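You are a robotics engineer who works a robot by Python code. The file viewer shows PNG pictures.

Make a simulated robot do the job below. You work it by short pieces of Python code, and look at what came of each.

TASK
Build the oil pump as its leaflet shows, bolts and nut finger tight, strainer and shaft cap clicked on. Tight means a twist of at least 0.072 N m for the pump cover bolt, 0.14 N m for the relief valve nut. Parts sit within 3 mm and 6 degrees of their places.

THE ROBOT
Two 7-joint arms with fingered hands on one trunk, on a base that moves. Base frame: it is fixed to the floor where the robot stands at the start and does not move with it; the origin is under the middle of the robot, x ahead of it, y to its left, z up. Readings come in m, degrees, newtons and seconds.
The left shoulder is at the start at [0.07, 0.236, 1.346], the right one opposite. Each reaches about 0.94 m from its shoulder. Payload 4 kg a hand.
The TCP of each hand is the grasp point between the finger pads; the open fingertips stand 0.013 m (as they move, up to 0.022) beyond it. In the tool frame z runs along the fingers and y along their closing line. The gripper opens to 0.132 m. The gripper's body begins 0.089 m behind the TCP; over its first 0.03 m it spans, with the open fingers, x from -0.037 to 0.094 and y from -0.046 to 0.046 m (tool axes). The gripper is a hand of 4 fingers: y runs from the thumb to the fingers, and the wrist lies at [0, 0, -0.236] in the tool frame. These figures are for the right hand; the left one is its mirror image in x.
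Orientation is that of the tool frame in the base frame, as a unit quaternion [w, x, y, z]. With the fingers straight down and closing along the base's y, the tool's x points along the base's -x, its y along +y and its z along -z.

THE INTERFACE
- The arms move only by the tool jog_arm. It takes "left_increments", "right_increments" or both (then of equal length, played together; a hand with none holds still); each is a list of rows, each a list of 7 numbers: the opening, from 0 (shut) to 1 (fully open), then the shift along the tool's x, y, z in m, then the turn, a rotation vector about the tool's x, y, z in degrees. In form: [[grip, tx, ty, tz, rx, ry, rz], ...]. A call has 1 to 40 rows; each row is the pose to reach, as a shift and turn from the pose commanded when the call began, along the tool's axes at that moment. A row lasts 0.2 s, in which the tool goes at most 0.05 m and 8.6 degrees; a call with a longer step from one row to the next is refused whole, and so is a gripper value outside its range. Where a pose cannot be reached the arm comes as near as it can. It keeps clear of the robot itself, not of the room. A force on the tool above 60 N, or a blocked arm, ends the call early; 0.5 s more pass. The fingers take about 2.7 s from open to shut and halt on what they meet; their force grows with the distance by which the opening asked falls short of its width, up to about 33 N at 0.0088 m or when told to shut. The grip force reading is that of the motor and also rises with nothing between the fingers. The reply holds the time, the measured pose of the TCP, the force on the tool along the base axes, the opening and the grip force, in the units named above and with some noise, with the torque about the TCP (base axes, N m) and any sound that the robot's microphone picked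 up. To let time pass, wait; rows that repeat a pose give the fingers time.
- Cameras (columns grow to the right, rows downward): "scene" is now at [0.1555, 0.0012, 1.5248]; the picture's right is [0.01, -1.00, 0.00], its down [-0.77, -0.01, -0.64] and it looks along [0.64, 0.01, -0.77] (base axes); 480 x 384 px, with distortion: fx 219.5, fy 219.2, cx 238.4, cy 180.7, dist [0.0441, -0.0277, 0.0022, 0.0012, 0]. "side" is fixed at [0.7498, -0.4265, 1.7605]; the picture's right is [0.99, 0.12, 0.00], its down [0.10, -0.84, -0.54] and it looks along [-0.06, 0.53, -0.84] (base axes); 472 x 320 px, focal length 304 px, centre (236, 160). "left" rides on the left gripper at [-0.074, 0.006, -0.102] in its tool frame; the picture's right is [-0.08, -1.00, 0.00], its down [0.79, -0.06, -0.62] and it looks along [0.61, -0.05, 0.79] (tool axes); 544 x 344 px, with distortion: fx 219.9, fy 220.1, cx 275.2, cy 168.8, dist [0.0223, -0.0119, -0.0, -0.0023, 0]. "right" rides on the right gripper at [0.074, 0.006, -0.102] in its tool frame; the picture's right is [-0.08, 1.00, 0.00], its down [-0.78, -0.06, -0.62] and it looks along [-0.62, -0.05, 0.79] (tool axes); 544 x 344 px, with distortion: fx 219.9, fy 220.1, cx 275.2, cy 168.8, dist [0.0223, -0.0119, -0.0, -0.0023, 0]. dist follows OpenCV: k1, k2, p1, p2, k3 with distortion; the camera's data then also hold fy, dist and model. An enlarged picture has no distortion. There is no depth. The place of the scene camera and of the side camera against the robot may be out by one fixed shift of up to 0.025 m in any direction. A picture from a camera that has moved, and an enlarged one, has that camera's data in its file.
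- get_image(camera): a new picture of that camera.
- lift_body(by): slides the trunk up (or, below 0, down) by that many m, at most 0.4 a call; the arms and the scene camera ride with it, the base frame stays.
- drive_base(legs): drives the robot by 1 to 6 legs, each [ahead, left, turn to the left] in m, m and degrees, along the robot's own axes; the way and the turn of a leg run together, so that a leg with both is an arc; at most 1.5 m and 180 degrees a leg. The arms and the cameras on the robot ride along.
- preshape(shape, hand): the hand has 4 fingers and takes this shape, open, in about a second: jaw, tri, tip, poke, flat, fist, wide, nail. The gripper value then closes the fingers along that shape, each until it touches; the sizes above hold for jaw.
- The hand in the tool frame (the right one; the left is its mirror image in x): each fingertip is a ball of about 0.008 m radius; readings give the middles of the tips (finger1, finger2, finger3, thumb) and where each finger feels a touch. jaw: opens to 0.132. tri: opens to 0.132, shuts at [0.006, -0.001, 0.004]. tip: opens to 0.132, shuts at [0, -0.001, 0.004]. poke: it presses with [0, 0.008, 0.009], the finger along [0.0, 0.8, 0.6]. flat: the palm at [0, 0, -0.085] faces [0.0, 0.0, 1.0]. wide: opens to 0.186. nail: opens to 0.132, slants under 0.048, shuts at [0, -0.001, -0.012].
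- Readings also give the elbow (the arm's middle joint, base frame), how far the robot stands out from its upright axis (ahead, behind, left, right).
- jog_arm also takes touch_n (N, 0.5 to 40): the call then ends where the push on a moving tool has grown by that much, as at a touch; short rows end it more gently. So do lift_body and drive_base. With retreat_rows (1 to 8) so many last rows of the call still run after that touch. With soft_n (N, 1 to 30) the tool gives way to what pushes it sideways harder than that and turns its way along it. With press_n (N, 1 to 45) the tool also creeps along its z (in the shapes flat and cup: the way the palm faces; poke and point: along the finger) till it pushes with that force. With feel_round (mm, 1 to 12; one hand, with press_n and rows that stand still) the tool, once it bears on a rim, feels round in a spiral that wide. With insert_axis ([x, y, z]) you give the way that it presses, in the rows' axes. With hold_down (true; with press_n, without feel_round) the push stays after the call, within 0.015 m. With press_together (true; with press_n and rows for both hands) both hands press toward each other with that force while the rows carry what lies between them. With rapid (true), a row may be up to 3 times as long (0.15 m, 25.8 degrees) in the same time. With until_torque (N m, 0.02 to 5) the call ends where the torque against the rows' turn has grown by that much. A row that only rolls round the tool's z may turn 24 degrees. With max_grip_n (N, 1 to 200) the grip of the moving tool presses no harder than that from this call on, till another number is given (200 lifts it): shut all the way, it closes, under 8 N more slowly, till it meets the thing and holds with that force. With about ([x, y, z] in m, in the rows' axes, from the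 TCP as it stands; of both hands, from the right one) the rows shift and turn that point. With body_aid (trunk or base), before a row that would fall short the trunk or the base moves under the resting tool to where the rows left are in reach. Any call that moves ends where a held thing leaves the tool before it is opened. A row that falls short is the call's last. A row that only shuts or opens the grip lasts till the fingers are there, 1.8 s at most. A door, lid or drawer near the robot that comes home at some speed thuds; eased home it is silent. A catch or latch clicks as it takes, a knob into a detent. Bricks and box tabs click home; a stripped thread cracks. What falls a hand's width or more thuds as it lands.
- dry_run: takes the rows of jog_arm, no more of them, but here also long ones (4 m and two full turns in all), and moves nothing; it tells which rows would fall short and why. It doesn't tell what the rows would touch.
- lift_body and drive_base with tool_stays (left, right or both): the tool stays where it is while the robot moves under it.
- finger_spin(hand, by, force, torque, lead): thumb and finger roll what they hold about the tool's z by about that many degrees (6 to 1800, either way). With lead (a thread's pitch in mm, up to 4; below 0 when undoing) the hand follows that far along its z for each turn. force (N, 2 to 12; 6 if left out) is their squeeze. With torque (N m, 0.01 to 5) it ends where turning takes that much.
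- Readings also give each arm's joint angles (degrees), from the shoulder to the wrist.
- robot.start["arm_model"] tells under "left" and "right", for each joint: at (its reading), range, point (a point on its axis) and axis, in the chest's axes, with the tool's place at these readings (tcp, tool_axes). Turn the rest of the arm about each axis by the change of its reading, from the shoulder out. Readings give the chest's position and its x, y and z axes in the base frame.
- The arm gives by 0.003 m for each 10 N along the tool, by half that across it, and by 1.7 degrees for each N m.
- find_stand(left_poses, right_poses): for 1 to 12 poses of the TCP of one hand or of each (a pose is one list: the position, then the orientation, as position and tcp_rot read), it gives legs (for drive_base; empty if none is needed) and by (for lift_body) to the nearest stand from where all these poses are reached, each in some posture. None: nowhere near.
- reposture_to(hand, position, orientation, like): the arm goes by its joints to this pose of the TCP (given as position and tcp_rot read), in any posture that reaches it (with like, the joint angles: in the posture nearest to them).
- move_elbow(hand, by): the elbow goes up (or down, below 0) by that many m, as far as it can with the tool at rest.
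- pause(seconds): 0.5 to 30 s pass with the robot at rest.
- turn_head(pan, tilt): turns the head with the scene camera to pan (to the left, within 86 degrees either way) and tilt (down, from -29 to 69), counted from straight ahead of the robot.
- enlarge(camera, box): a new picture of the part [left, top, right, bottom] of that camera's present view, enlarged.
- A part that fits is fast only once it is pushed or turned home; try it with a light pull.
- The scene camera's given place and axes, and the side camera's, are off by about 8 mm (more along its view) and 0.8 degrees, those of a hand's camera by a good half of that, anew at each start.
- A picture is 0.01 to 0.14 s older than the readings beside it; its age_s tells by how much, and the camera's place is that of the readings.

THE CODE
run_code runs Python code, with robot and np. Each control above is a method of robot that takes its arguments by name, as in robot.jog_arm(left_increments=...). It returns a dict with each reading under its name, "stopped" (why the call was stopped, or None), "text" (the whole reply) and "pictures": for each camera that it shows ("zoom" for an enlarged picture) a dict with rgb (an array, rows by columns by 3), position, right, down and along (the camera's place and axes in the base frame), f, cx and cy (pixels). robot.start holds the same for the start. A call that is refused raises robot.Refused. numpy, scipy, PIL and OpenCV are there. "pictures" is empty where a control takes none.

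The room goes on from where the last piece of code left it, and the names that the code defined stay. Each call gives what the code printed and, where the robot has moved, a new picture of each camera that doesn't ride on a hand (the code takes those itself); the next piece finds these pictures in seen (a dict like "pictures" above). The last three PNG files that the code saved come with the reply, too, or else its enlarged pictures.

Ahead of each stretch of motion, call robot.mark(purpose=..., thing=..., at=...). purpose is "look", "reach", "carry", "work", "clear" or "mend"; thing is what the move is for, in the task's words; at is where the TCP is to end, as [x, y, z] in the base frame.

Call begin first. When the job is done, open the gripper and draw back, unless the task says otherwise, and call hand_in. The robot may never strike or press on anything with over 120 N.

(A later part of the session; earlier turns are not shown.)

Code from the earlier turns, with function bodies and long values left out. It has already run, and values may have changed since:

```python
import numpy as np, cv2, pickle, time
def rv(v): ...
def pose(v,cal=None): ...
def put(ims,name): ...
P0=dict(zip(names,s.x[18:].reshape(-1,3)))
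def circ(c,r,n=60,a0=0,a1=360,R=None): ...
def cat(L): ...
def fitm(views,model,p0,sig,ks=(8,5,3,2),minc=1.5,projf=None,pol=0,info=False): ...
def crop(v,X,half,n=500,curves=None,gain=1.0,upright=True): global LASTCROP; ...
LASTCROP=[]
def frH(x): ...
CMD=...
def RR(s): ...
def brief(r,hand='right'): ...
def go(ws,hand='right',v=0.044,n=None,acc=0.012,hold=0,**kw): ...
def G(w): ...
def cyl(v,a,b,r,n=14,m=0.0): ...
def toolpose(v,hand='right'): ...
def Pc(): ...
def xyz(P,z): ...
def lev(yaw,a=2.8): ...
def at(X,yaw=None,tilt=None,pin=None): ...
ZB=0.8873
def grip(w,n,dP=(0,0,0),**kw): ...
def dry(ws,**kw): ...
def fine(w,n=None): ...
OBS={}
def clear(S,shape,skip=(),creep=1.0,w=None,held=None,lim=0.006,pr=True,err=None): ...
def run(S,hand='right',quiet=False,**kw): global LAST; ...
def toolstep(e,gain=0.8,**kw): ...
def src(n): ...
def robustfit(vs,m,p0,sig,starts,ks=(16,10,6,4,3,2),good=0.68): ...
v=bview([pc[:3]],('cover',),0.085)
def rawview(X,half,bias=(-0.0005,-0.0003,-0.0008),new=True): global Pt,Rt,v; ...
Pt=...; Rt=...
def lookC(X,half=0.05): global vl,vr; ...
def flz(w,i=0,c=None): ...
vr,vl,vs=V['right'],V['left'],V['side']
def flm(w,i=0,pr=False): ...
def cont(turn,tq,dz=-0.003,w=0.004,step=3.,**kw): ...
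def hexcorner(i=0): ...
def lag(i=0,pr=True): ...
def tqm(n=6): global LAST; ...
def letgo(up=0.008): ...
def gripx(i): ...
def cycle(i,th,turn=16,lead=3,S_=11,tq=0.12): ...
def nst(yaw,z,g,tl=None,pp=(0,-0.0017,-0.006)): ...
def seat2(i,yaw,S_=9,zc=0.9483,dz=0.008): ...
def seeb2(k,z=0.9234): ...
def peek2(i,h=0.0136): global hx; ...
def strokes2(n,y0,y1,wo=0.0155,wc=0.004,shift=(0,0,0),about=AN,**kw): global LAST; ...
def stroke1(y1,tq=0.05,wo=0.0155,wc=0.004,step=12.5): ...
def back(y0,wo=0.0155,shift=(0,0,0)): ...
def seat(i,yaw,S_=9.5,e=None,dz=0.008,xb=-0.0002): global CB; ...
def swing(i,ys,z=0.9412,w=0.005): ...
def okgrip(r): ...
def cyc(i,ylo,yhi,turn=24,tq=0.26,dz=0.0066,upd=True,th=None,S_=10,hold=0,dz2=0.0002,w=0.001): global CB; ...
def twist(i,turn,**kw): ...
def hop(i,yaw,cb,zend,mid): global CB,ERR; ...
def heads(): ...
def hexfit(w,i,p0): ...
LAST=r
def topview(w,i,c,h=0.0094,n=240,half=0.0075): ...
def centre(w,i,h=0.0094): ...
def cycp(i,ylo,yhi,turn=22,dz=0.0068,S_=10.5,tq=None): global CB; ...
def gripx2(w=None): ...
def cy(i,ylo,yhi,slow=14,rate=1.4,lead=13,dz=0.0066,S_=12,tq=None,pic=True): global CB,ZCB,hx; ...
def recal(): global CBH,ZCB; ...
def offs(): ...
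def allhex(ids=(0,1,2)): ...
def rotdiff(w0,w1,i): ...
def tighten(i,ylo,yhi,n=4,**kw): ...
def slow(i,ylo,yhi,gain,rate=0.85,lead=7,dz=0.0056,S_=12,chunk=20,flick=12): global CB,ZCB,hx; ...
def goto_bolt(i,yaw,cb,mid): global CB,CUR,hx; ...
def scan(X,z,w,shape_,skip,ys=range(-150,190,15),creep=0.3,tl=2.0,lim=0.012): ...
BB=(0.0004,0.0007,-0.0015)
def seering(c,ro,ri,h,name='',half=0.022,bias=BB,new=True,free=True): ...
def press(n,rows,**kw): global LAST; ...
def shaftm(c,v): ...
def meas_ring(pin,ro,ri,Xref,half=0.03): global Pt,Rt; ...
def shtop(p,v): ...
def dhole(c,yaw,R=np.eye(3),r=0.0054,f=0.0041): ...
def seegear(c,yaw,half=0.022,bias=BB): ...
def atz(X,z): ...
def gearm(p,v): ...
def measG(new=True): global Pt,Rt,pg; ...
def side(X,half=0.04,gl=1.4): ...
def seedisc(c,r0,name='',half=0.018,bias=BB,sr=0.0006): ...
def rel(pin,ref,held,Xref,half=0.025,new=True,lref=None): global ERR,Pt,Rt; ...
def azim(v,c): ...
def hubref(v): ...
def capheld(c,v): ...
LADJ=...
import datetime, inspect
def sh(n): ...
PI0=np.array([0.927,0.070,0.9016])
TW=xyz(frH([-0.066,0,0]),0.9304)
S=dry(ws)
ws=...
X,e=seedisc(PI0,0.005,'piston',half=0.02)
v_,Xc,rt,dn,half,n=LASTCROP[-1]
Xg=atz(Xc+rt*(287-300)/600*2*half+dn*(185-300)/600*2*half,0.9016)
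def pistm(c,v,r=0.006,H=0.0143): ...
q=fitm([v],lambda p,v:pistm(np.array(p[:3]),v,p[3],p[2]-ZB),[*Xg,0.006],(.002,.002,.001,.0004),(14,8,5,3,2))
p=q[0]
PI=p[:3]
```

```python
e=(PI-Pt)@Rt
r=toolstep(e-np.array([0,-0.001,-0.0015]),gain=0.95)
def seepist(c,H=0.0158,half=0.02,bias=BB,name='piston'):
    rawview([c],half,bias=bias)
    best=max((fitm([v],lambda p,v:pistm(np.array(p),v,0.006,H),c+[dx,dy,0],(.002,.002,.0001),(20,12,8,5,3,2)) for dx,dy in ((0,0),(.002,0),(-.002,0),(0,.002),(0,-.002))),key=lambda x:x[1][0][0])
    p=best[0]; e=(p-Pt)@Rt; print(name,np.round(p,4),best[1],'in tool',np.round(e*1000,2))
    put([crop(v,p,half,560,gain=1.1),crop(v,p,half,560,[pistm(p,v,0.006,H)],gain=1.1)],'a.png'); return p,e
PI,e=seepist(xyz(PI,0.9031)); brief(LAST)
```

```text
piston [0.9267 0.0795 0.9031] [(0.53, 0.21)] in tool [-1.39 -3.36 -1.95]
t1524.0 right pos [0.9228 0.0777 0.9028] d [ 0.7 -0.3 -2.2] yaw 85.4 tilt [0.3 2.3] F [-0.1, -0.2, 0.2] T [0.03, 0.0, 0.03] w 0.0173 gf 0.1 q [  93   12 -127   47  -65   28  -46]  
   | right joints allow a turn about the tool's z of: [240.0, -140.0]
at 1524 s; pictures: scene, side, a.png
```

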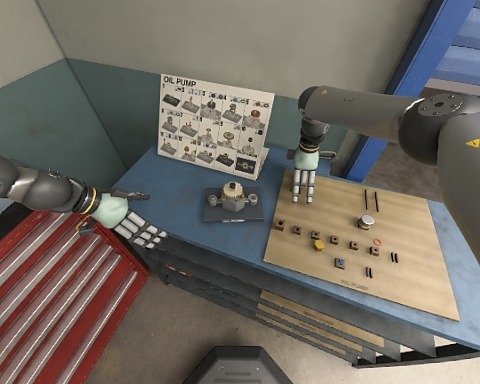

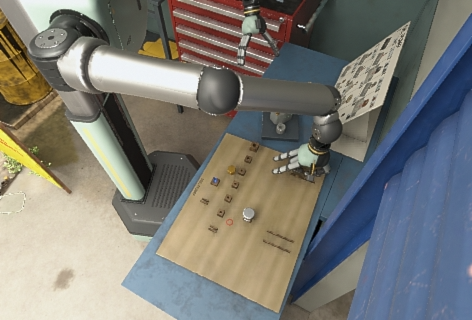

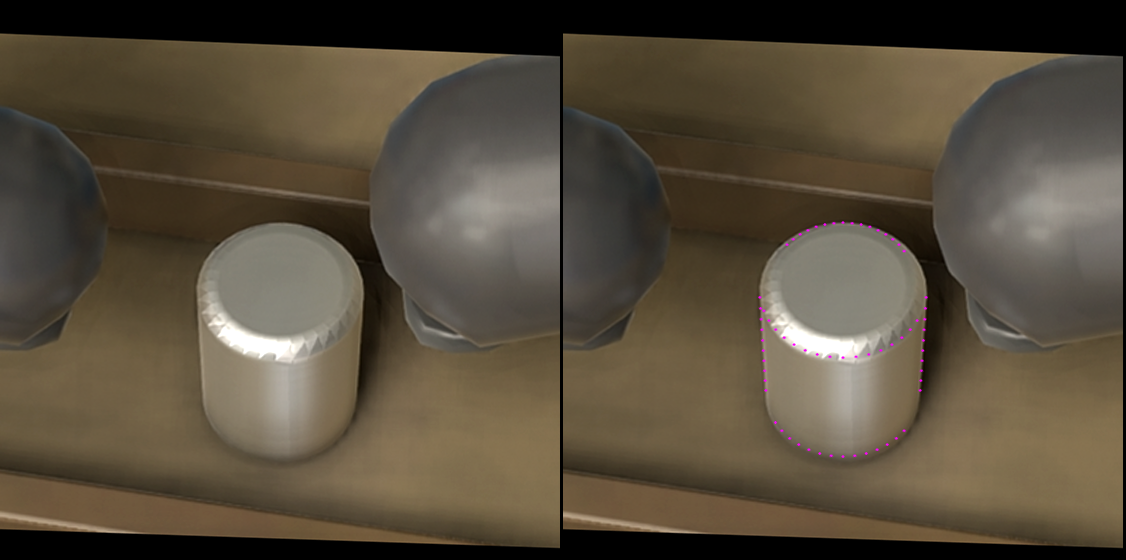

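```python
PPIN=np.array([0,-0.0007,-0.0064])
r=toolstep(e-PPIN,gain=0.75)
PI,e=seepist(PI); brief(LAST); print(np.array(LAST['right_fingertips'])*1000)
```

```text
piston [0.9267 0.0797 0.9031] [(0.53, 0.25)] in tool [ 0.39 -1.39 -5.98]
t1525.0 right pos [0.9247 0.0795 0.8987] d [ 0.6  0.7 -1.7] yaw 85.4 tilt [0.3 2.3] F [0.4, -1.0, 1.0] T [-0.01, 0.03, 0.0] w 0.0173 gf 0.1 q [  93   11 -128   45  -65   29  -46]  
   | right joints allow a turn about the tool's z of: [250.0, -140.0]
[[ 23.1  98.7  -9.6]
 [ -0.2  17.  -10.9]
 [-22.6 103.3 -12.1]
 [ -0.3 -17.7 -12.7]]
at 1525 s; pictures: scene, side, a.png
```

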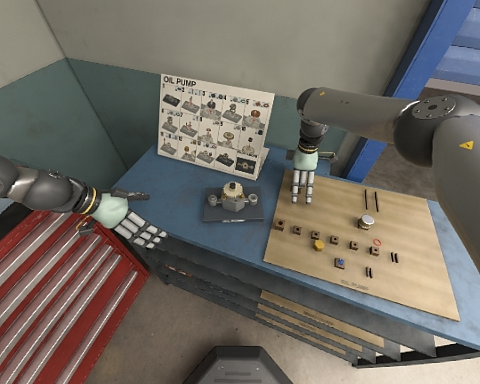

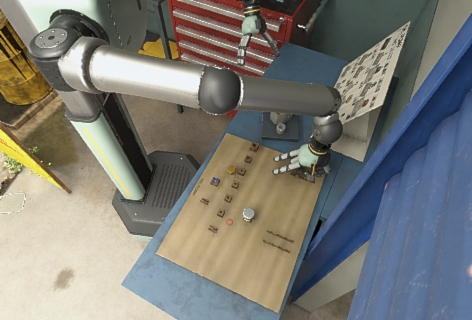

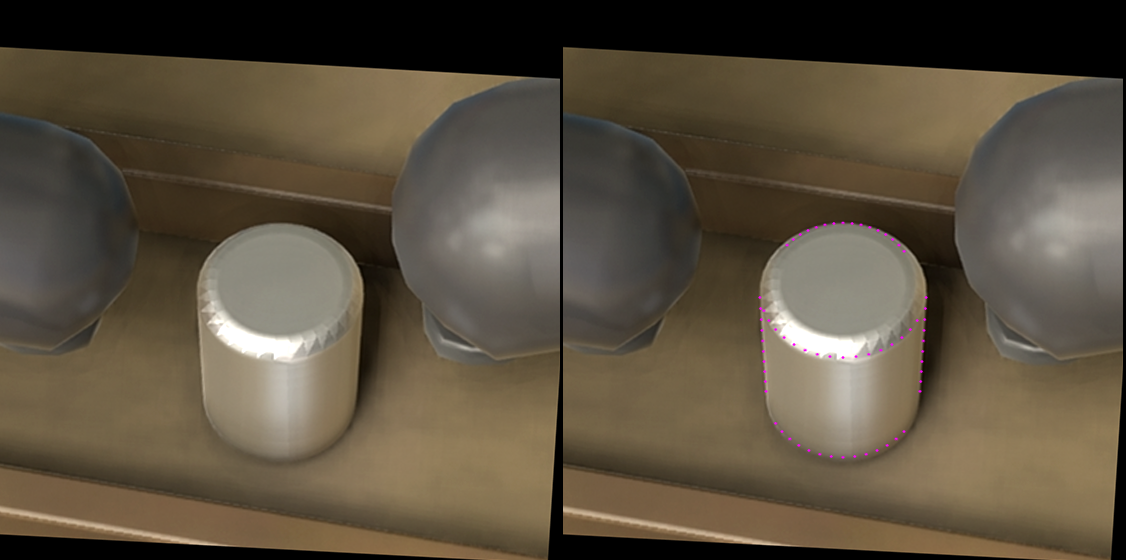

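```python
r=grip(0.0035,4.5,dP=RR(CMD['right'])@np.array([0,-0.0005,0.0005]))
PI,e=seepist(PI); print(r['text'][-900:])
```

```text
t1526.5 right pos [0.9247 0.0782 0.897 ] d [ 0.1 -0.6 -2.9] yaw 85.4 tilt [0.3 2.3] F [0.5, 0.0, 0.9] T [0.0, 0.0, 0.02] w 0.0065 gf 4.7 q [  92   11 -128   45  -65   29  -46]  
   | right_touch: [-, [-0.0005, 0.0046, -0.0042], -, [0.0005, -0.0073, -0.0038]]
   | right joints allow a turn about the tool's z of: [250.0, -140.0]
[[ 22.7  91.9  -3.9]
 [  0.8  10.2 -10.4]
 [-23.   96.3  -6.2]
 [ -0.2 -14.3 -13. ]]
piston [0.9268 0.0785 0.9031] [(0.41, 0.42)] in tool [ 0.28 -1.4  -7.68]
lbow: [0.4309, 0.8506, 1.3157]
right_position: [0.9247, 0.0782, 0.897]
right_tcp_rot: [-0.013, -0.678, 0.735, 0.016]
right_ft_force: [0.5, 0.0, 0.9]
right_ft_torque: [0.0, 0.0, 0.02]
right_grip_width: 0.0065
right_grip_force: 4.7
right_shape: nail
right_fingertips: [[0.0227, 0.0919, -0.0039], [0.0008, 0.0102, -0.0104], [-0.023, 0.0963, -0.0062], [-0.0002, -0.0143, -0.013]]
right_touch: [-, [-0.0005, 0.0046, -0.0042], -, [0.0005, -0.0073, -0.0038]]
right_joint angles: [92.4, 11.1, -127.9, 44.9, -64.8, 29.0, -46.4]
right_elbow: [0.6621, 0.011, 1.3043]
right joints allow a turn about the tool's z of: [250.0, -140.0]
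trunk travel left (down, up): [-0.788, 0.152]
robot x, y, heading: [0.2479, 0.288, 0.0]
stands out: [0.752, 0.288, 0.642, 0.36]
chest position: [0.25, 0.2913, 1.3088]
chest axes: [[1.0, 0.0011, -0.0038], [-0.0011, 1.0, -0.0011], [0.0038, 0.0011, 1.0]]
head pan, tilt: [0.6, 50.0]
at 1526 s; pictures: scene, side, a.png
```

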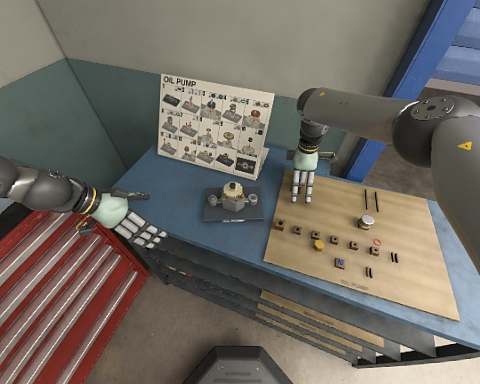

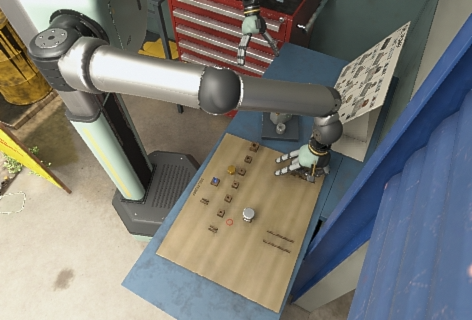

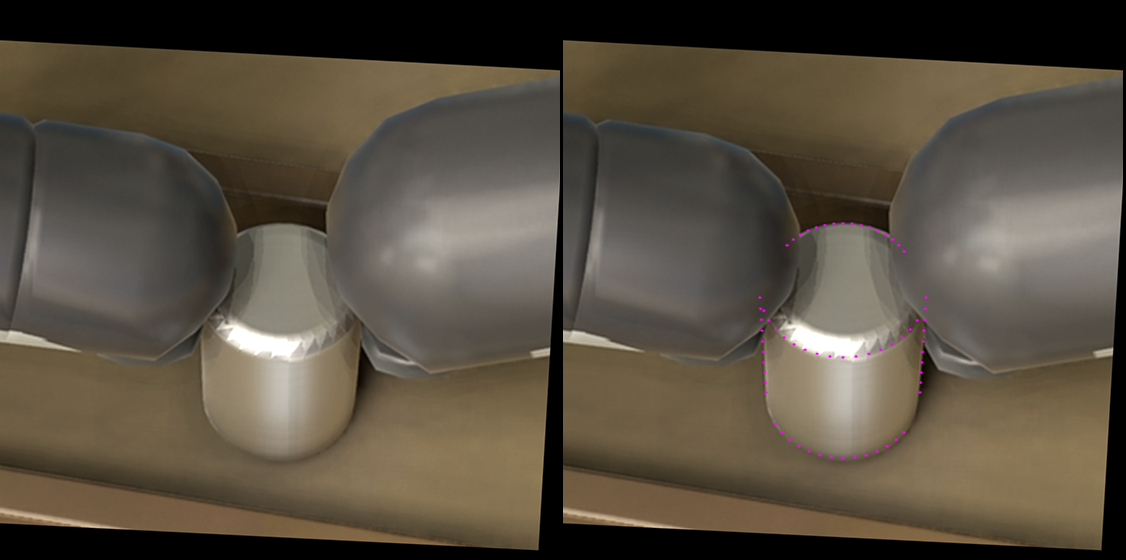

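```python
robot.mark(purpose='carry',thing='relief valve piston',at=[0.830,0.373,0.932])
r=go(dict(P=Pc()+[0,0,0.02]),acc=0.004,v=0.01)
OBS.pop('pist')
def heldcyl(c0,model,half=0.02,bias=BB,sig=(.0004,.001,.0015,0.1,0.1)):
    """fit place (tool frame) and lean of a held part, seen by the right camera"""
    rawview([toolpose_now()@np.r_[c0,1]],half,bias=bias)
rawview([np.array(LAST['right_position'])],0.025,bias=BB)
c0=Pt+Rt@np.array([0.0003,-0.0014,-0.0075])
def leanm(model,c,ang,v):
    X,T=model(c,v); R=rv(np.r_[ang,0]); return c+(X-c)@R.T,T@R.T
q=fitm([v],lambda p,v:leanm(lambda c,v:pistm(c,v,0.006,0.0158),np.array(p[:3]),p[3:5],v),[*c0,0,0],(.0005,.0005,.0015,0.05,0.05),(14,8,5,3,2)); p=q[0]; print(q,np.degrees(p[3:]),(p[:3]-Pt)@Rt*1000)
put([crop(v,c0,0.02,560,gain=1.1),crop(v,c0,0.02,560,[leanm(lambda c,v:pistm(c,v,0.006,0.0158),np.array(p[:3]),p[3:5],v)],gain=1.1)],'a.png')
```

```text
t1528.0 right pos [0.9244 0.0776 0.9195] d [-0.2 -1.2 -0.4] yaw 85.4 tilt [0.3 2.3] F [-0.1, -0.2, -0.2] T [-0.01, 0.0, -0.01] w 0.006 gf 4.7 q [  95   12 -127   47  -67   29  -46]  
   | right_touch: [-, [-0.0016, 0.0048, -0.0044], -, [0.0001, -0.007, -0.0044]]
   | right joints allow a turn about the tool's z of: [230.0, -140.0]
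(array([ 0.9266,  0.0779,  0.9252, -0.0044,  0.0302]), [(0.59, 0.23)]) [-0.2503  1.733 ] [ 0.2722 -1.4925 -7.2267]
at 1528 s; pictures: scene, side, a.png
```

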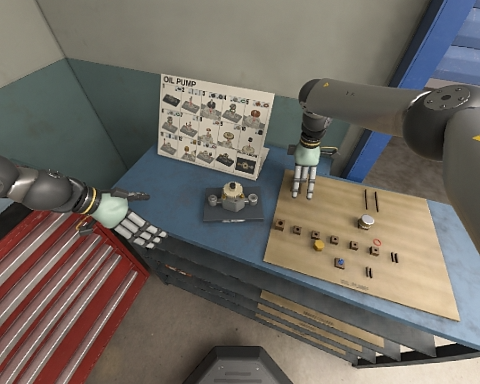

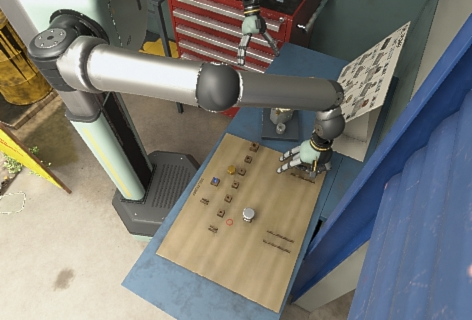

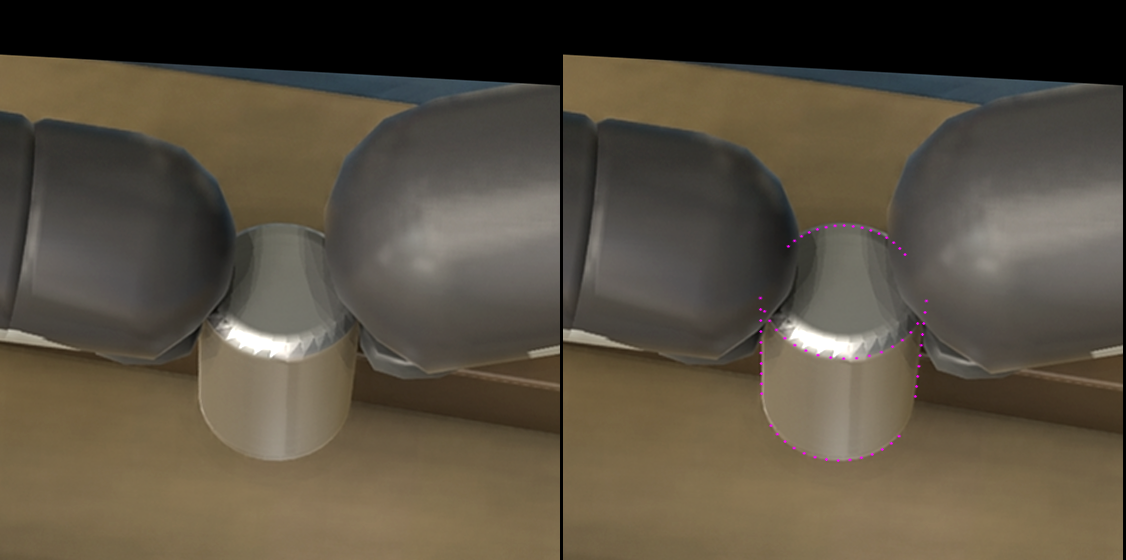

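```python
PB=np.array([0.0003,-0.0012,0.0086]); ERR=np.array([0.001,0.0005,-0.0018])
tl=lev(88,0.4); Pe=at(TW+[0,0,0.006],88,tl,PB)
ws=[dict(P=[0.865,0.17,1.012],b=0.06),dict(P=[0.83,0.30,1.02],b=0.04),dict(P=xyz(Pe,1.012),yaw=88,tilt=tl,b=0.025),dict(P=Pe)]
S=dry(ws,v=0.035,acc=0.008); held=np.array([[0.006*np.cos(a),0.006*np.sin(a)-0.0012,0.0086] for a in np.linspace(0,6.28,9)])
o=clear(S,'nail',skip=('gask2','midplate'),creep=1.0,lim=0.015,held=held)
if min([d for (k,n),(d,i) in o.items() if k!='tower']+[1])>0.006:
    r=run(S)
    lookC(TW,0.04)
    for w in (vr,vl): w['adj']=np.zeros(6)
    vr['adj'][:3]=np.array(LAST['right_position'])+[0.0006,0.0008,-0.0016]-toolpose(vr)[0]; vl['adj']=LADJ.copy()
    put([crop(vr,TW,0.025,650,[circ(TW,0.009),circ(TW,0.0065)],gain=1.1),crop(vl,TW+[0,0,0.005],0.025,650,[circ(TW,0.009)],gain=1.5)],'a.png')
```

```text
16 every row is in reach
clearance: tower/held 5.9 @16.0 | rows 16
t1532.2 right pos [0.8279 0.3732 0.9471] d [0.1 0.1 0.3] yaw 88.1 tilt [0.2 0.5] F [-0.2, -0.5, 0.0] T [0.0, -0.01, 0.01] w 0.006 gf 5.2 q [  98  -12 -118   56  -68   23  -17]  
   | right_touch: [-, [-0.0007, 0.0048, -0.003], -, [0.0002, -0.007, -0.0041]]
   | right joints allow a turn about the tool's z of: [200.0, -180.0]
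at 1532 s; pictures: scene, side, a.png
```

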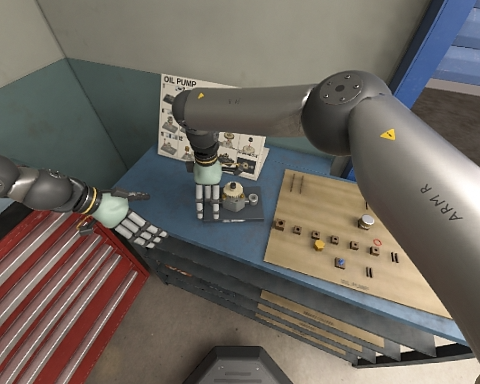

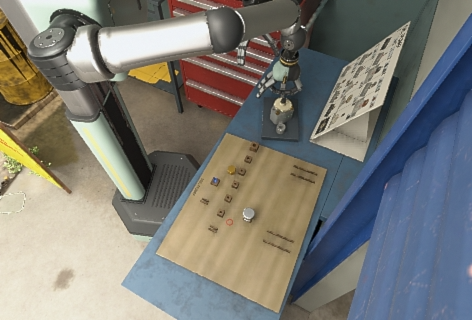

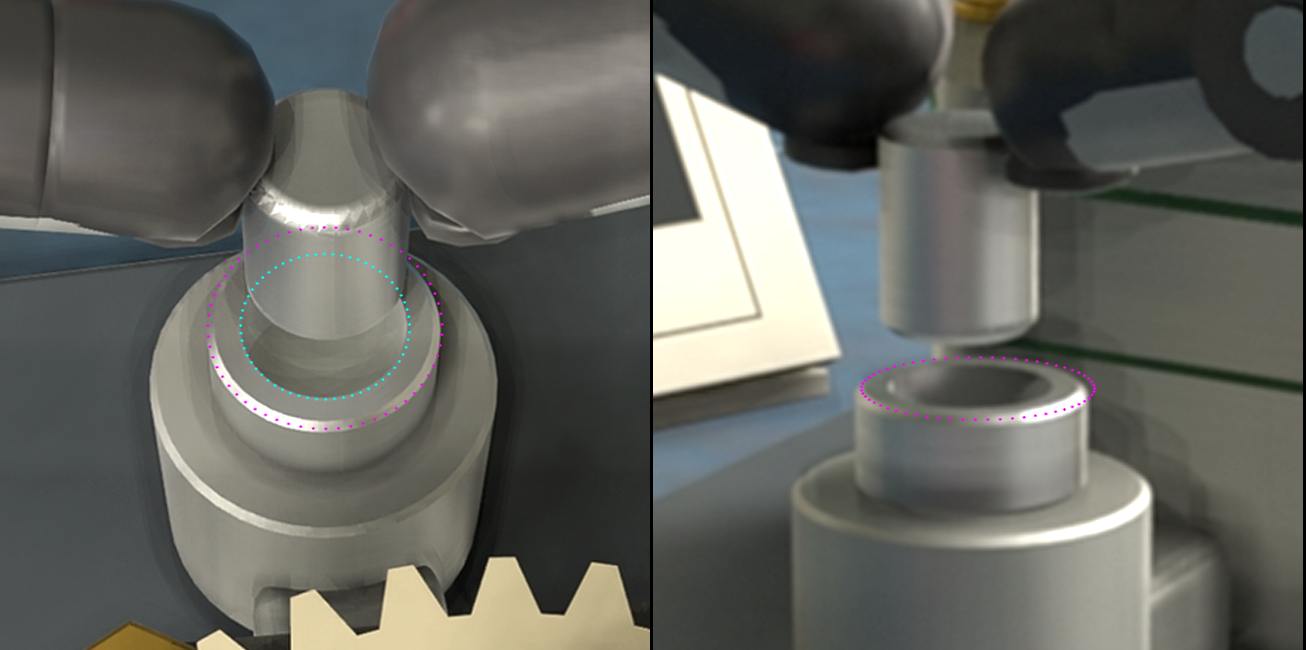

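```python
def towm(v):
    a=azim(v,TW); Z=lambda z:xyz(TW,z)
    if v['cam']=='right': return cat([circ(TW,0.0064,20,a-80,a+80),circ(Z(0.9297),0.009,28,a-110,a+110),circ(Z(0.9215),0.014,36,a-120,a+120),cyl(v,Z(0.908),Z(0.920),0.014,8),circ(Z(0.9223),0.009,14,a-60,a+60)])
    return cat([cyl(v,Z(0.923),Z(0.929),0.009,6),cyl(v,Z(0.910),Z(0.9205),0.014,8),circ(Z(0.9223),0.009,14,a-60,a+60),circ(TW,0.0064,12,a+120,a+240),circ(Z(0.9215),0.014,20,a-70,a+70)])
def two(ref,held,pin,Xref,new=True,half=0.025,sl=0.05,sp=0.002,cz=0.005,starts=((0,0,0),(1.5,0,0),(-1.5,0,0),(0,1.5,0),(0,-1.5,0),(0,0,1.5),(0,0,-1.5))):
    """place and lean of the held part against a fixed one, from both hand cameras"""
    global Pt,Rt,ERR
    if new:
        lookC(Xref,0.04)
    vr['adj']=np.zeros(6); vr['adj'][:3]=np.array(LAST['right_position'])+[0.0006,0.0008,-0.0016]-toolpose(vr)[0]; vl['adj']=LADJ.copy(); qs=[]
    for w in (vr,vl):
        q=max((fitm([w],lambda p,v:(lambda M:(M[0]+p,M[1]))(ref(v)),np.array(d)*0.001,(.001,.001,.001),ks=(20,12,6,4,3,2)) for d in ((0,0,0),(1.5,0,0),(-1.5,0,0),(0,1.5,0),(0,-1.5,0))),key=lambda x:x[1][0][0]); w['adj'][:3]-=q[0]; qs.append((np.round(q[0]*1000,1),q[1]))
    Pt,Rt=toolpose(vr); c0=Pt+Rt@pin
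    m=lambda p,v:leanm(held,np.array(p[:3]),p[3:5],v)
    best=max((fitm([vr,vl],m,[*(c0+np.array(d)*0.001),0,0],(sp,sp,sp,sl,sl),ks=(20,12,8,5,3,2)) for d in starts),key=lambda x:x[1][0][0]+x[1][1][0])
    p=best[0]; c=p[:3]; ERR=c-RR(CMD['right'])@pin-CMD['right']['P']
    print('ref',qs,'fit',best[1],'| held - ref',np.round((c-Xref)*1000,2),'lean',np.round(np.degrees(p[3:]),1),'in tool',np.round((c-Pt)@Rt*1000,1))
    put([crop(vr,Xref+[0,0,cz],half,650,[m(p,vr),ref(vr)],gain=1.1),crop(vl,Xref+[0,0,cz],half,650,[m(p,vl),ref(vl)],gain=1.5)],'a.png'); return c,np.degrees(p[3:])
def pistb(c,v,r=0.006,H=0.0158):
    a=azim(v,c); U=lambda h:c+[0,0,h]
    if v['cam']=='right': return cat([cyl(v,U(0.0015),U(0.011),r,10),circ(U(H),r-0.0009,10,a+150,a+210),circ(U(H-0.0009),r,14,a-60,a+60),circ(U(0.0007),r-0.0002,16,a-60,a+60)])
    return cat([cyl(v,U(0.0015),U(0.011),r,12),circ(c,r-0.0008,16,a-60,a+60)])
c,ln=two(towm,pistb,PB,TW,new=False)
```

```text
ref [(array([-0.1, -0.1,  0.4]), [(0.79, 0.15)]), (array([-0. ,  1. ,  0.7]), [(0.7, 0.13)])] fit [(0.7, 0.26), (0.85, 0.17)] | held - ref [0.43 0.97 4.69] lean [-3.2 -1.2] in tool [-0.1 -1.8 10. ]
at 1532 s; pictures: a.png
```

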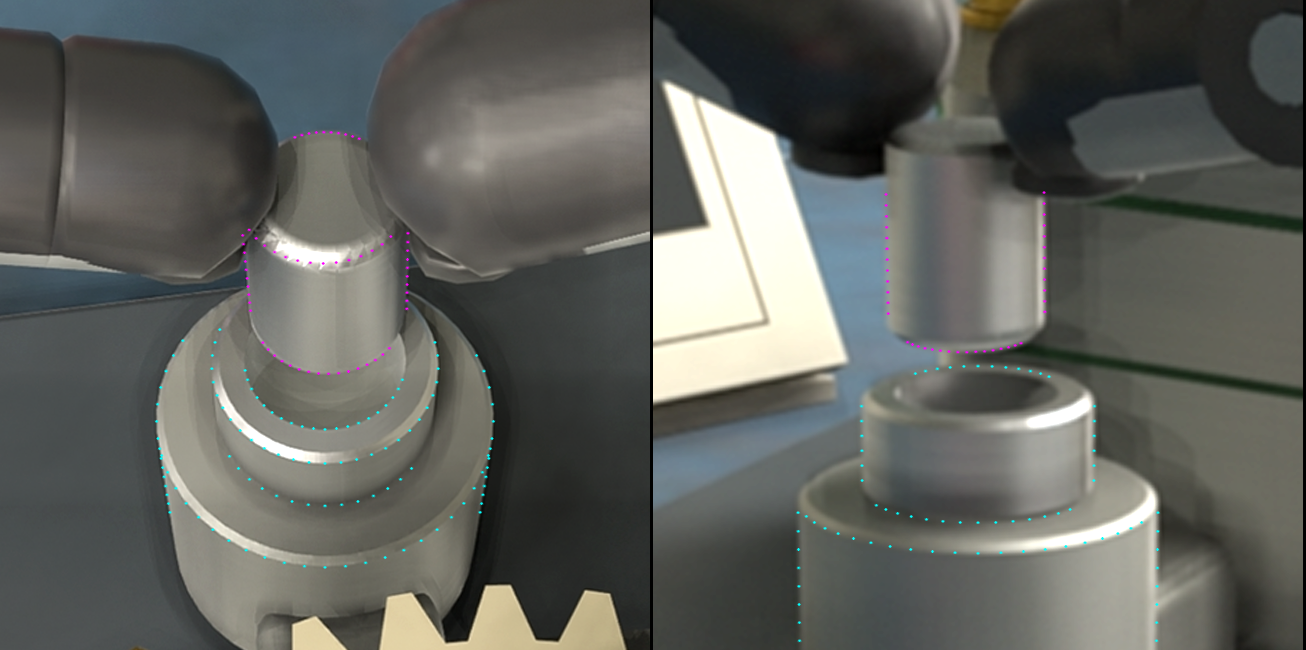

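```python
PB=np.array([0,-0.0016,0.0098])
r=fine(dict(P=Pc()+np.array([-0.0004,-0.0008,-0.003]),tilt=CMD['right']['tilt']+[0,0.6,0]))
c,ln=two(towm,pistb,PB,TW,sl=0.03); brief(LAST)
```

```text
ref [(array([ 1.6, -0.4,  0.5]), [(0.73, 0.23)]), (array([ 1. , -0.7,  0.1]), [(0.68, 0.14)])] fit [(0.45, 0.49), (0.28, 0.51)] | held - ref [-0.32  0.95 -0.11] lean [-2.8 -0.5] in tool [-1.1 -1.8 11.6]
t1533.5 right pos [0.829  0.3719 0.9441] d [ 1.6 -0.4  0.3] yaw 88.1 tilt [0.2 1.1] F [-0.2, 0.3, -0.5] T [0.04, 0.04, -0.01] w 0.006 gf 4.3 q [  98  -12 -119   56  -68   24  -17]  
   | right_touch: [-, [-0.001, 0.0049, -0.0039], -, [0.0, -0.0075, -0.0046]]
   | right joints allow a turn about the tool's z of: [200.0, -180.0]
at 1534 s; pictures: scene, side, a.png
```

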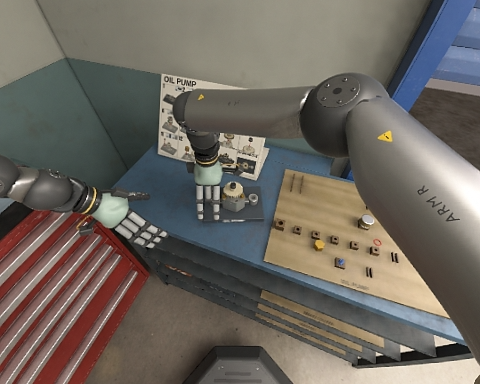

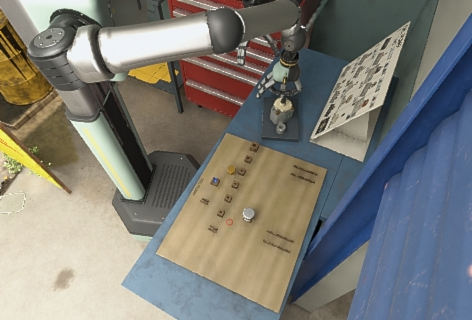

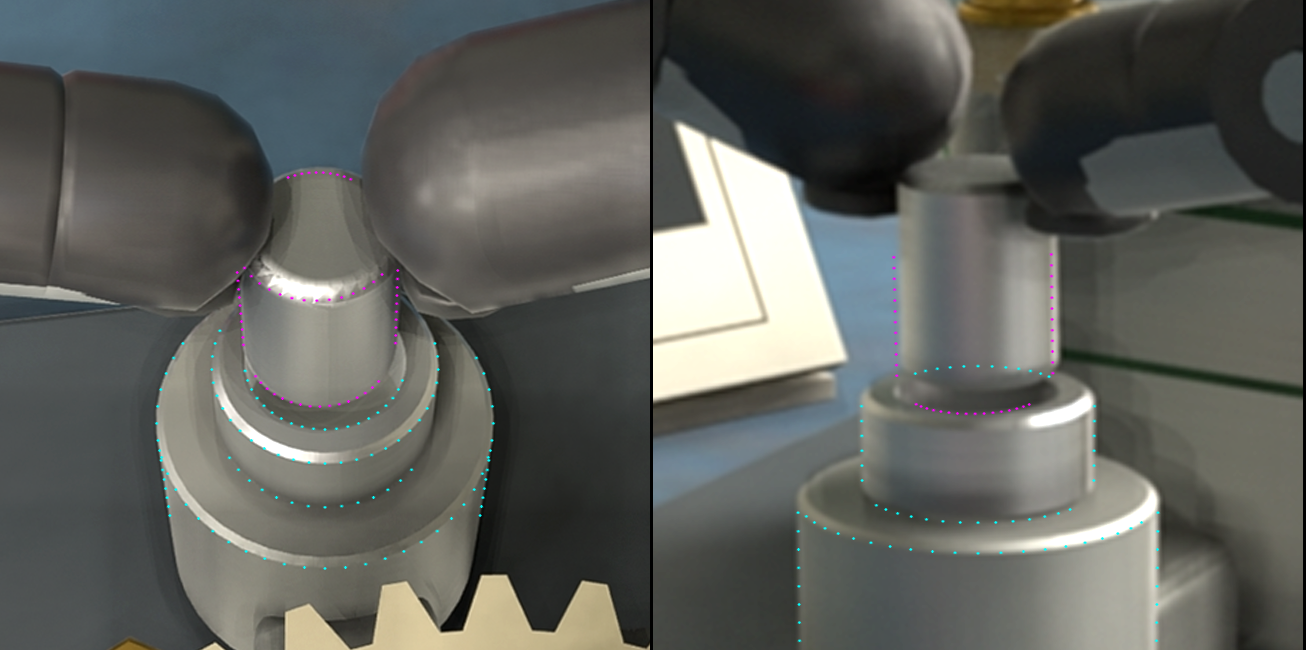

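```python
s=CMD['right']; S=[dict(s,P=s['P']+np.array([0.0001,0,-d])) for d in np.arange(1,9)*0.0011]
r=run(S,touch_n=3)
lookC(TW,0.04)
put([crop(vr,TW+[0,0,0.003],0.025,650,gain=1.1),crop(vl,TW+[0,0,0.005],0.025,650,gain=1.5)],'a.png')
```

```text
t1535.3 right pos [0.827  0.3724 0.9366] d [0. 0. 0.] yaw 88.1 tilt [0.2 1.1] F [0.7, 0.7, 0.1] T [-0.05, -0.02, 0.02] w 0.0038 gf 0.2 q [  97  -13 -119   55  -68   24  -17] STOP: stopped in row 7 (right hand): the held thing left the tool; the commanded pose is now the measured one
   | right joints allow a turn about the tool's z of: [200.0, -180.0]
   | stopped in row 7 (right hand): the held thing left the tool; the commanded pose is now the measured one
at 1535 s; pictures: scene, side, a.png
```

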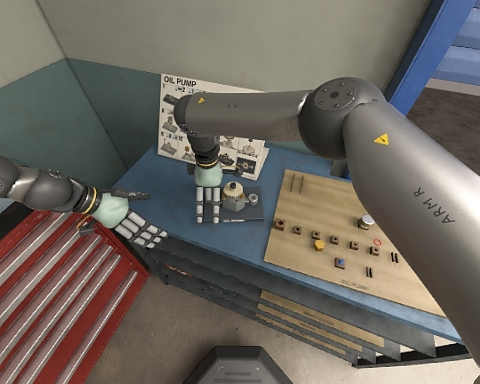

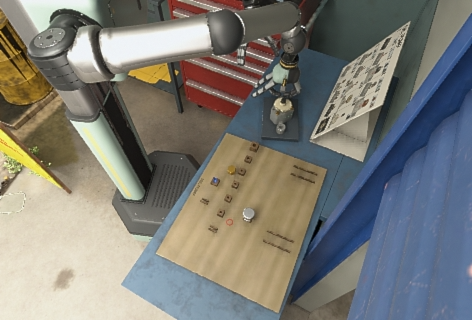

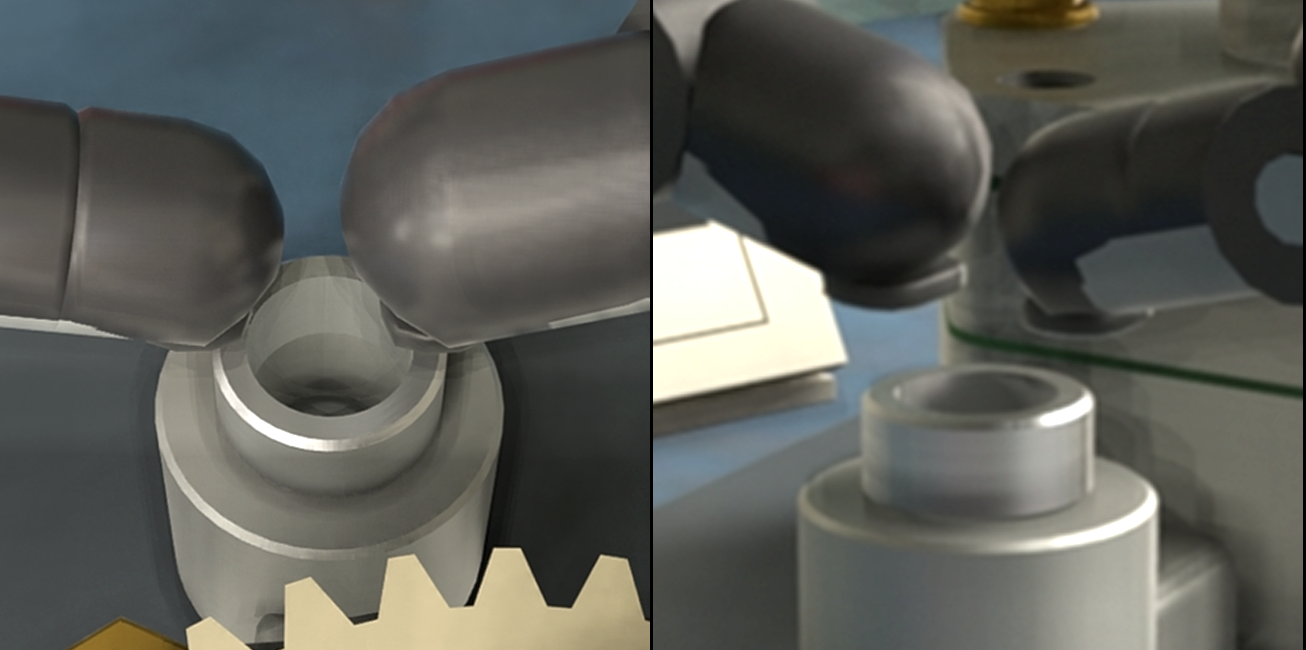

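```python
SP=xyz(P0['spring'],0.913)
scan(SP,0.8975,0.018,'nail',('spring','gask2','midplate'),creep=0.7,ys=range(60,120,15),tl=3)
robot.mark(purpose='reach',thing='relief valve spring',at=[0.6376,0.015,0.8975])
ws=[dict(P=xyz(Pc(),1.015),b=0.04),dict(P=[0.76,0.25,1.015],b=0.08,g=G(0.018)),dict(P=xyz(SP,0.96)+[0,0.02,0],b=0.04,tilt=lev(88,2.5)),dict(P=xyz(SP,0.919)+[-0.001,0,0])]
S=dry(ws); o=clear(S,'nail',skip=('gask2','midplate'),creep=0.5,lim=0.015)
if min([d for (k,n),(d,i) in o.items() if k not in('tower','spring')]+[1])>0.006:
    r=run(S); rawview([SP],0.025,bias=BB); put([crop(v,SP-[0,0,0.005],0.022,800,[circ(SP,0.0048)],gain=1.1)],'a.png')
```

```text
60:blk_spring/thumb 3 | 75:blk_spring/thumb 4 | 90:blk_spring/thumb 3 | 105:blk_spring/thumb 3
15 every row is in reach
clearance: tower/thumb 6.0 @0.2, tower/finger 6.6 @0.2, spring/thumb 8.5 @15.0, spring/finger 8.7 @15.0 | rows 15
t1539.4 right pos [0.638  0.0145 0.9177] d [ 1.4 -0.6 -1.3] yaw 88.1 tilt [0.  2.4] F [-0.1, 0.4, 0.4] T [0.0, -0.05, 0.0] w 0.0165 gf 0.0 q [ 106   55 -125  126  -68   -3  -21]  
   | right joints allow a turn about the tool's z of: [190.0, -150.0]
at 1539 s; pictures: scene, side, a.png
```

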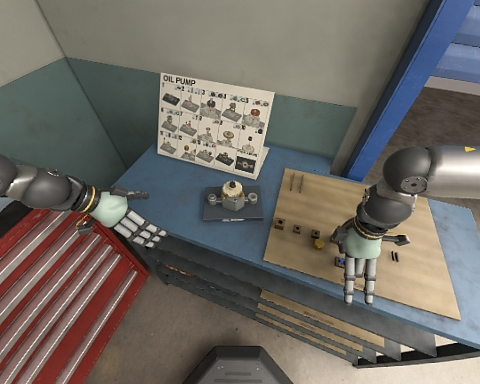

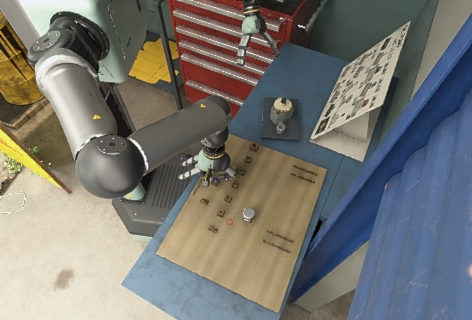

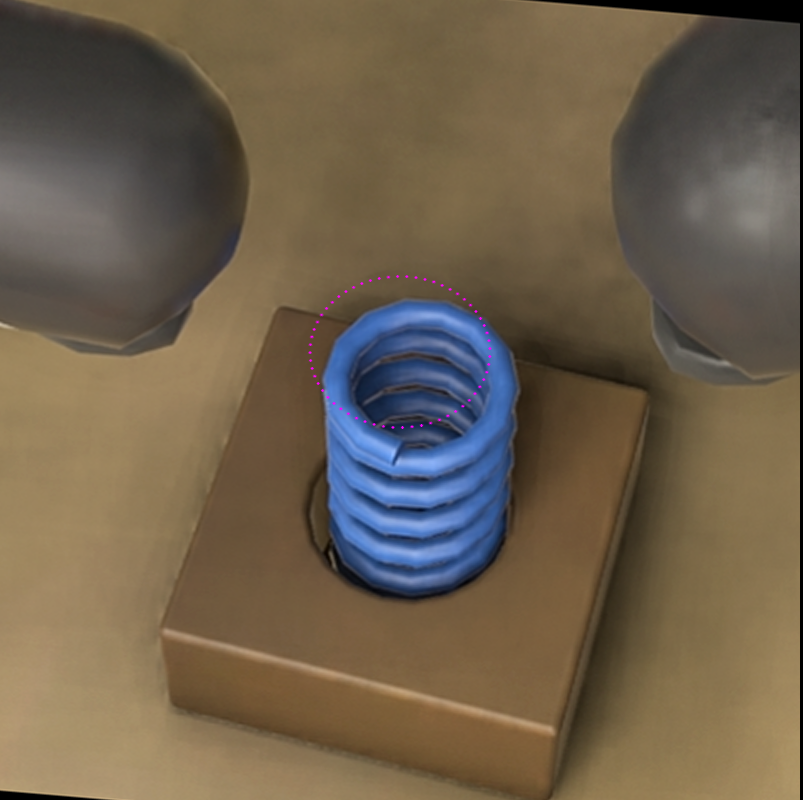

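```python
def pix(u,w,z,k=-1):
    v_,Xc,rt,dn,half,n=LASTCROP[k]; X=Xc+rt*((u+.5)/n*2-1)*half+dn*((w+.5)/n*2-1)*half; C=pose(v_)[0]; return C+(X-C)*(z-C[2])/(X[2]-C[2])
print('block bottom/top corner',pix(172,707,ZB),[pix(163,632,z) for z in (0.894,0.895,0.896,0.897)])
print('hole',[pix(410,513,z) for z in (0.895,0.896,0.897)])
print('top',[pix(420,384,z) for z in (0.907,0.909,0.911,0.913)])
print(np.linalg.norm(pix(325,384,0.911)-pix(518,384,0.911)),Pt)
```

```text
block bottom/top corner [0.6237 0.0066 0.8873] [array([0.6237, 0.0082, 0.894 ]), array([0.6238, 0.0077, 0.895 ]), array([0.6239, 0.0072, 0.896 ]), array([0.624 , 0.0067, 0.897 ])]
hole [array([0.6383, 0.0152, 0.895 ]), array([0.6382, 0.0147, 0.896 ]), array([0.6382, 0.0141, 0.897 ])]
top [array([0.6388, 0.0167, 0.907 ]), array([0.6388, 0.0154, 0.909 ]), array([0.6387, 0.0142, 0.911 ]), array([0.6387, 0.0129, 0.913 ])]
0.010391092048449973 [0.6384 0.0152 0.9162]
at 1539 s; pictures: none, as the robot has not moved
```

```python
SP=np.array([0.6387,0.0142,0.911]); e=(SP-Pt)@Rt; print(e*1000)
SPIN=np.array([0,-0.0003,-0.0143])
r=toolstep(e-SPIN,gain=0.9)
def sprm(c,v,L=0.012):
    a=azim(v,c); return cat([cyl(v,c-[0,0,L],c-[0,0,0.001],0.0051,12),circ(c,0.0052,16,a+120,a+240),circ(c,0.0036,12,a+130,a+230)])
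def seespr(c,half=0.02):
    rawview([c],half,bias=BB)
    best=max((fitm([v],lambda p,v:sprm(np.array(p),v),c+[dx,dy,0],(.002,.002,.0001),(20,12,8,5,3,2)) for dx,dy in ((0,0),(.0015,0),(-.0015,0),(0,.0015),(0,-.0015))),key=lambda x:x[1][0][0])
    p=best[0]; e=(p-Pt)@Rt; print(np.round(p,4),best[1],'in tool',np.round(e*1000,2))
    put([crop(v,p,half,560,gain=1.1),crop(v,p,half,560,[sprm(p,v)],gain=1.1)],'a.png'); return p,e
p,e=seespr(SP); brief(LAST); print(np.array(LAST['right_fingertips'])*1000)
```

```text
[ 0.9839 -0.5527  5.1823]
[0.638  0.0158 0.911 ] [(0.52, 0.34)] in tool [  0.51  -0.05 -13.52]
t1541.1 right pos [0.637  0.0156 0.899 ] d [ 1.   1.4 -0.5] yaw 88.1 tilt [0.  2.4] F [0.1, 0.2, 0.4] T [-0.01, -0.02, -0.03] w 0.0165 gf 0.0 q [ 103   54 -126  124  -66   -5  -22]  
   | right joints allow a turn about the tool's z of: [190.0, -150.0]
[[ 23.  100.6 -11. ]
 [  0.   16.9 -10.1]
 [-22.9 103.1 -11.9]
 [ -0.1 -18.2 -12.6]]
at 1541 s; pictures: scene, side, a.png
```

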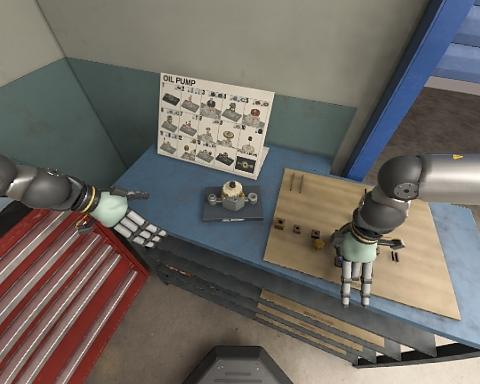

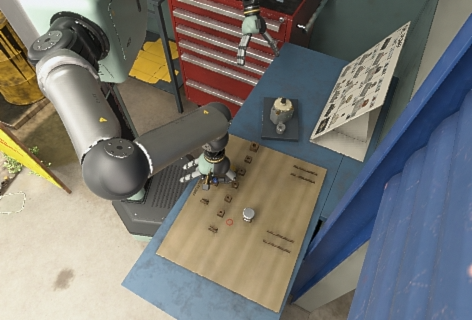

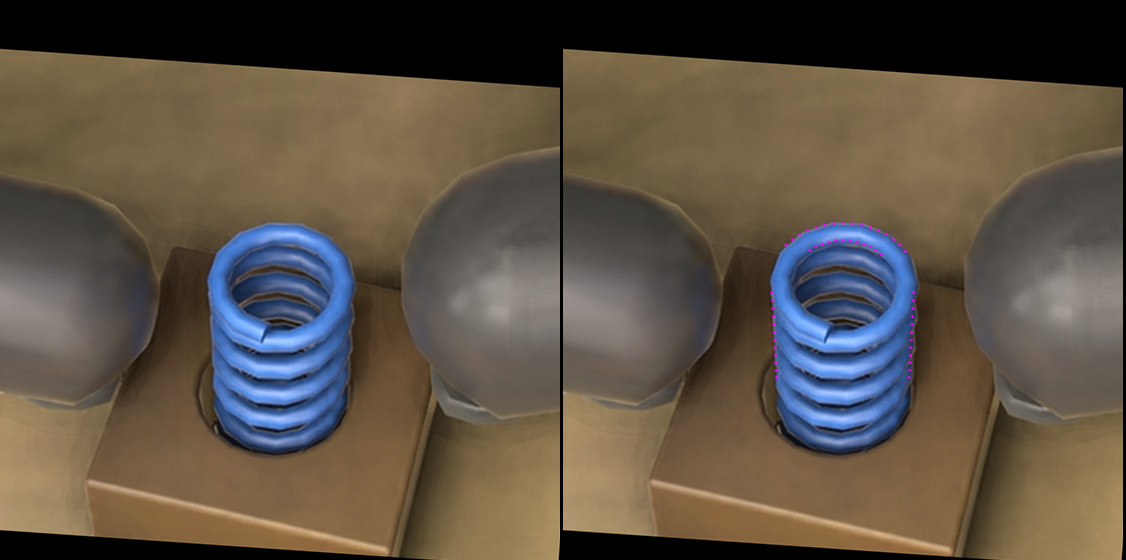

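```python
r=grip(0.0068,3.2,dP=RR(CMD['right'])@np.array([0.0004,0,0.0007]))
p,e=seespr(SP)
```

```text
t1542.7 right pos [0.6377 0.0154 0.8984] d [ 1.8  1.6 -0.4] yaw 88.1 tilt [0.  2.4] F [-1.1, 0.5, 0.2] T [-0.02, -0.02, 0.01] w 0.0091 gf 3.2 q [ 103   54 -126  124  -66   -6  -22]  
   | right_touch: [-, [-0.0004, 0.0052, -0.0108], -, [0.0001, -0.005, -0.0126]]
   | right joints allow a turn about the tool's z of: [190.0, -150.0]
[[ 23.2  94.1  -5. ]
 [  0.5  10.6 -11.8]
 [-22.4  95.6  -7. ]
 [ -0.5 -13.7 -13.1]]
[0.6389 0.0122 0.911 ] [(0.4, 0.55)] in tool [  3.86  -0.29 -14.12]
at 1543 s; pictures: scene, side, a.png
```

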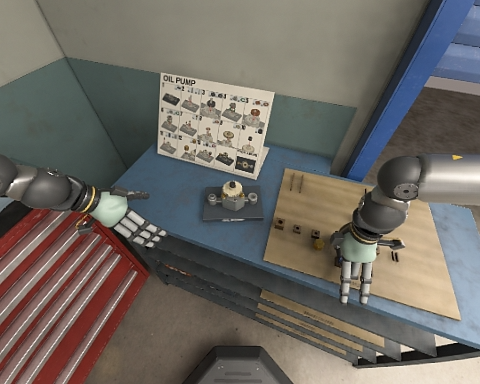

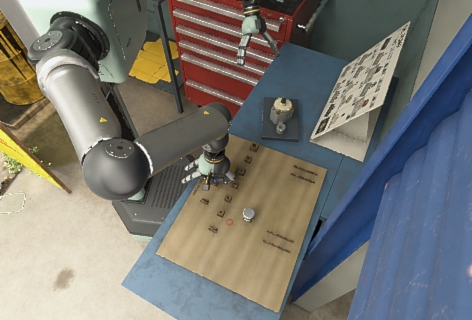

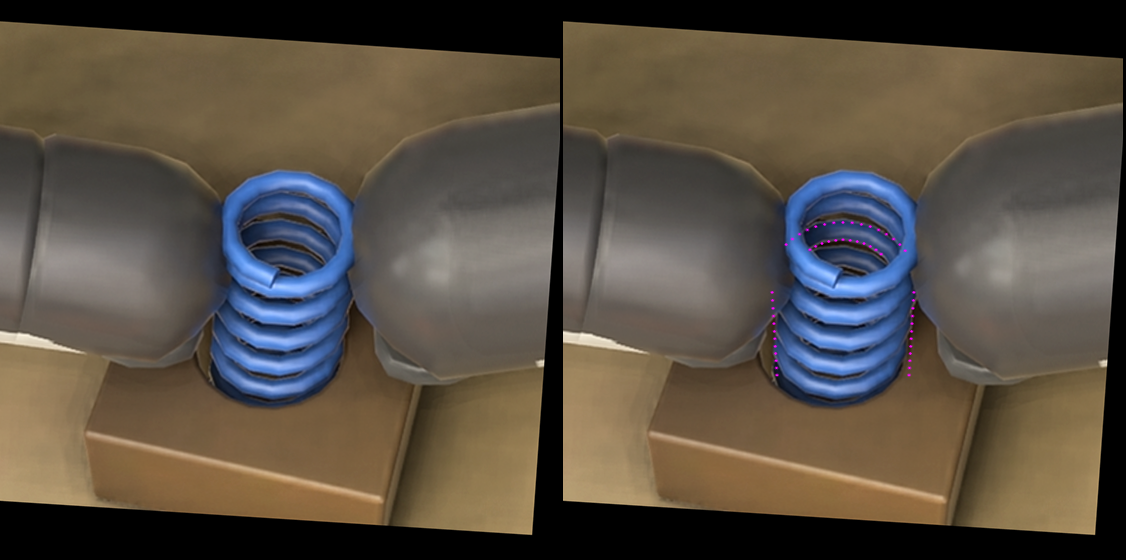

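```python
robot.mark(purpose='carry',thing='relief valve spring',at=[0.830,0.373,0.932])
r=go(dict(P=Pc()+[0,0,0.022]),acc=0.003,v=0.007)
OBS.pop('spring')
rawview([np.array(LAST['right_position'])],0.025,bias=BB)
c0=Pt+Rt@np.array([0,0,-0.0145])
put([crop(v,c0-[0,0,0.01],0.02,700,[circ(c0,0.0052),circ(c0-[0,0,0.022],0.0052)],gain=1.1)],'a.png')
```

```text
t1544.3 right pos [0.6356 0.0143 0.9197] d [-0.3  0.5 -1.1] yaw 88.1 tilt [0.  2.4] F [0.5, 0.5, 0.2] T [0.01, 0.0, 0.0] w 0.0076 gf 3.2 q [ 105   56 -124  126  -69   -3  -21]  
   | right_touch: [-, [0.0003, 0.0057, -0.0115], -, [0.0002, -0.0055, -0.0117]]
   | right joints allow a turn about the tool's z of: [190.0, -150.0]
at 1544 s; pictures: scene, side, a.png
```

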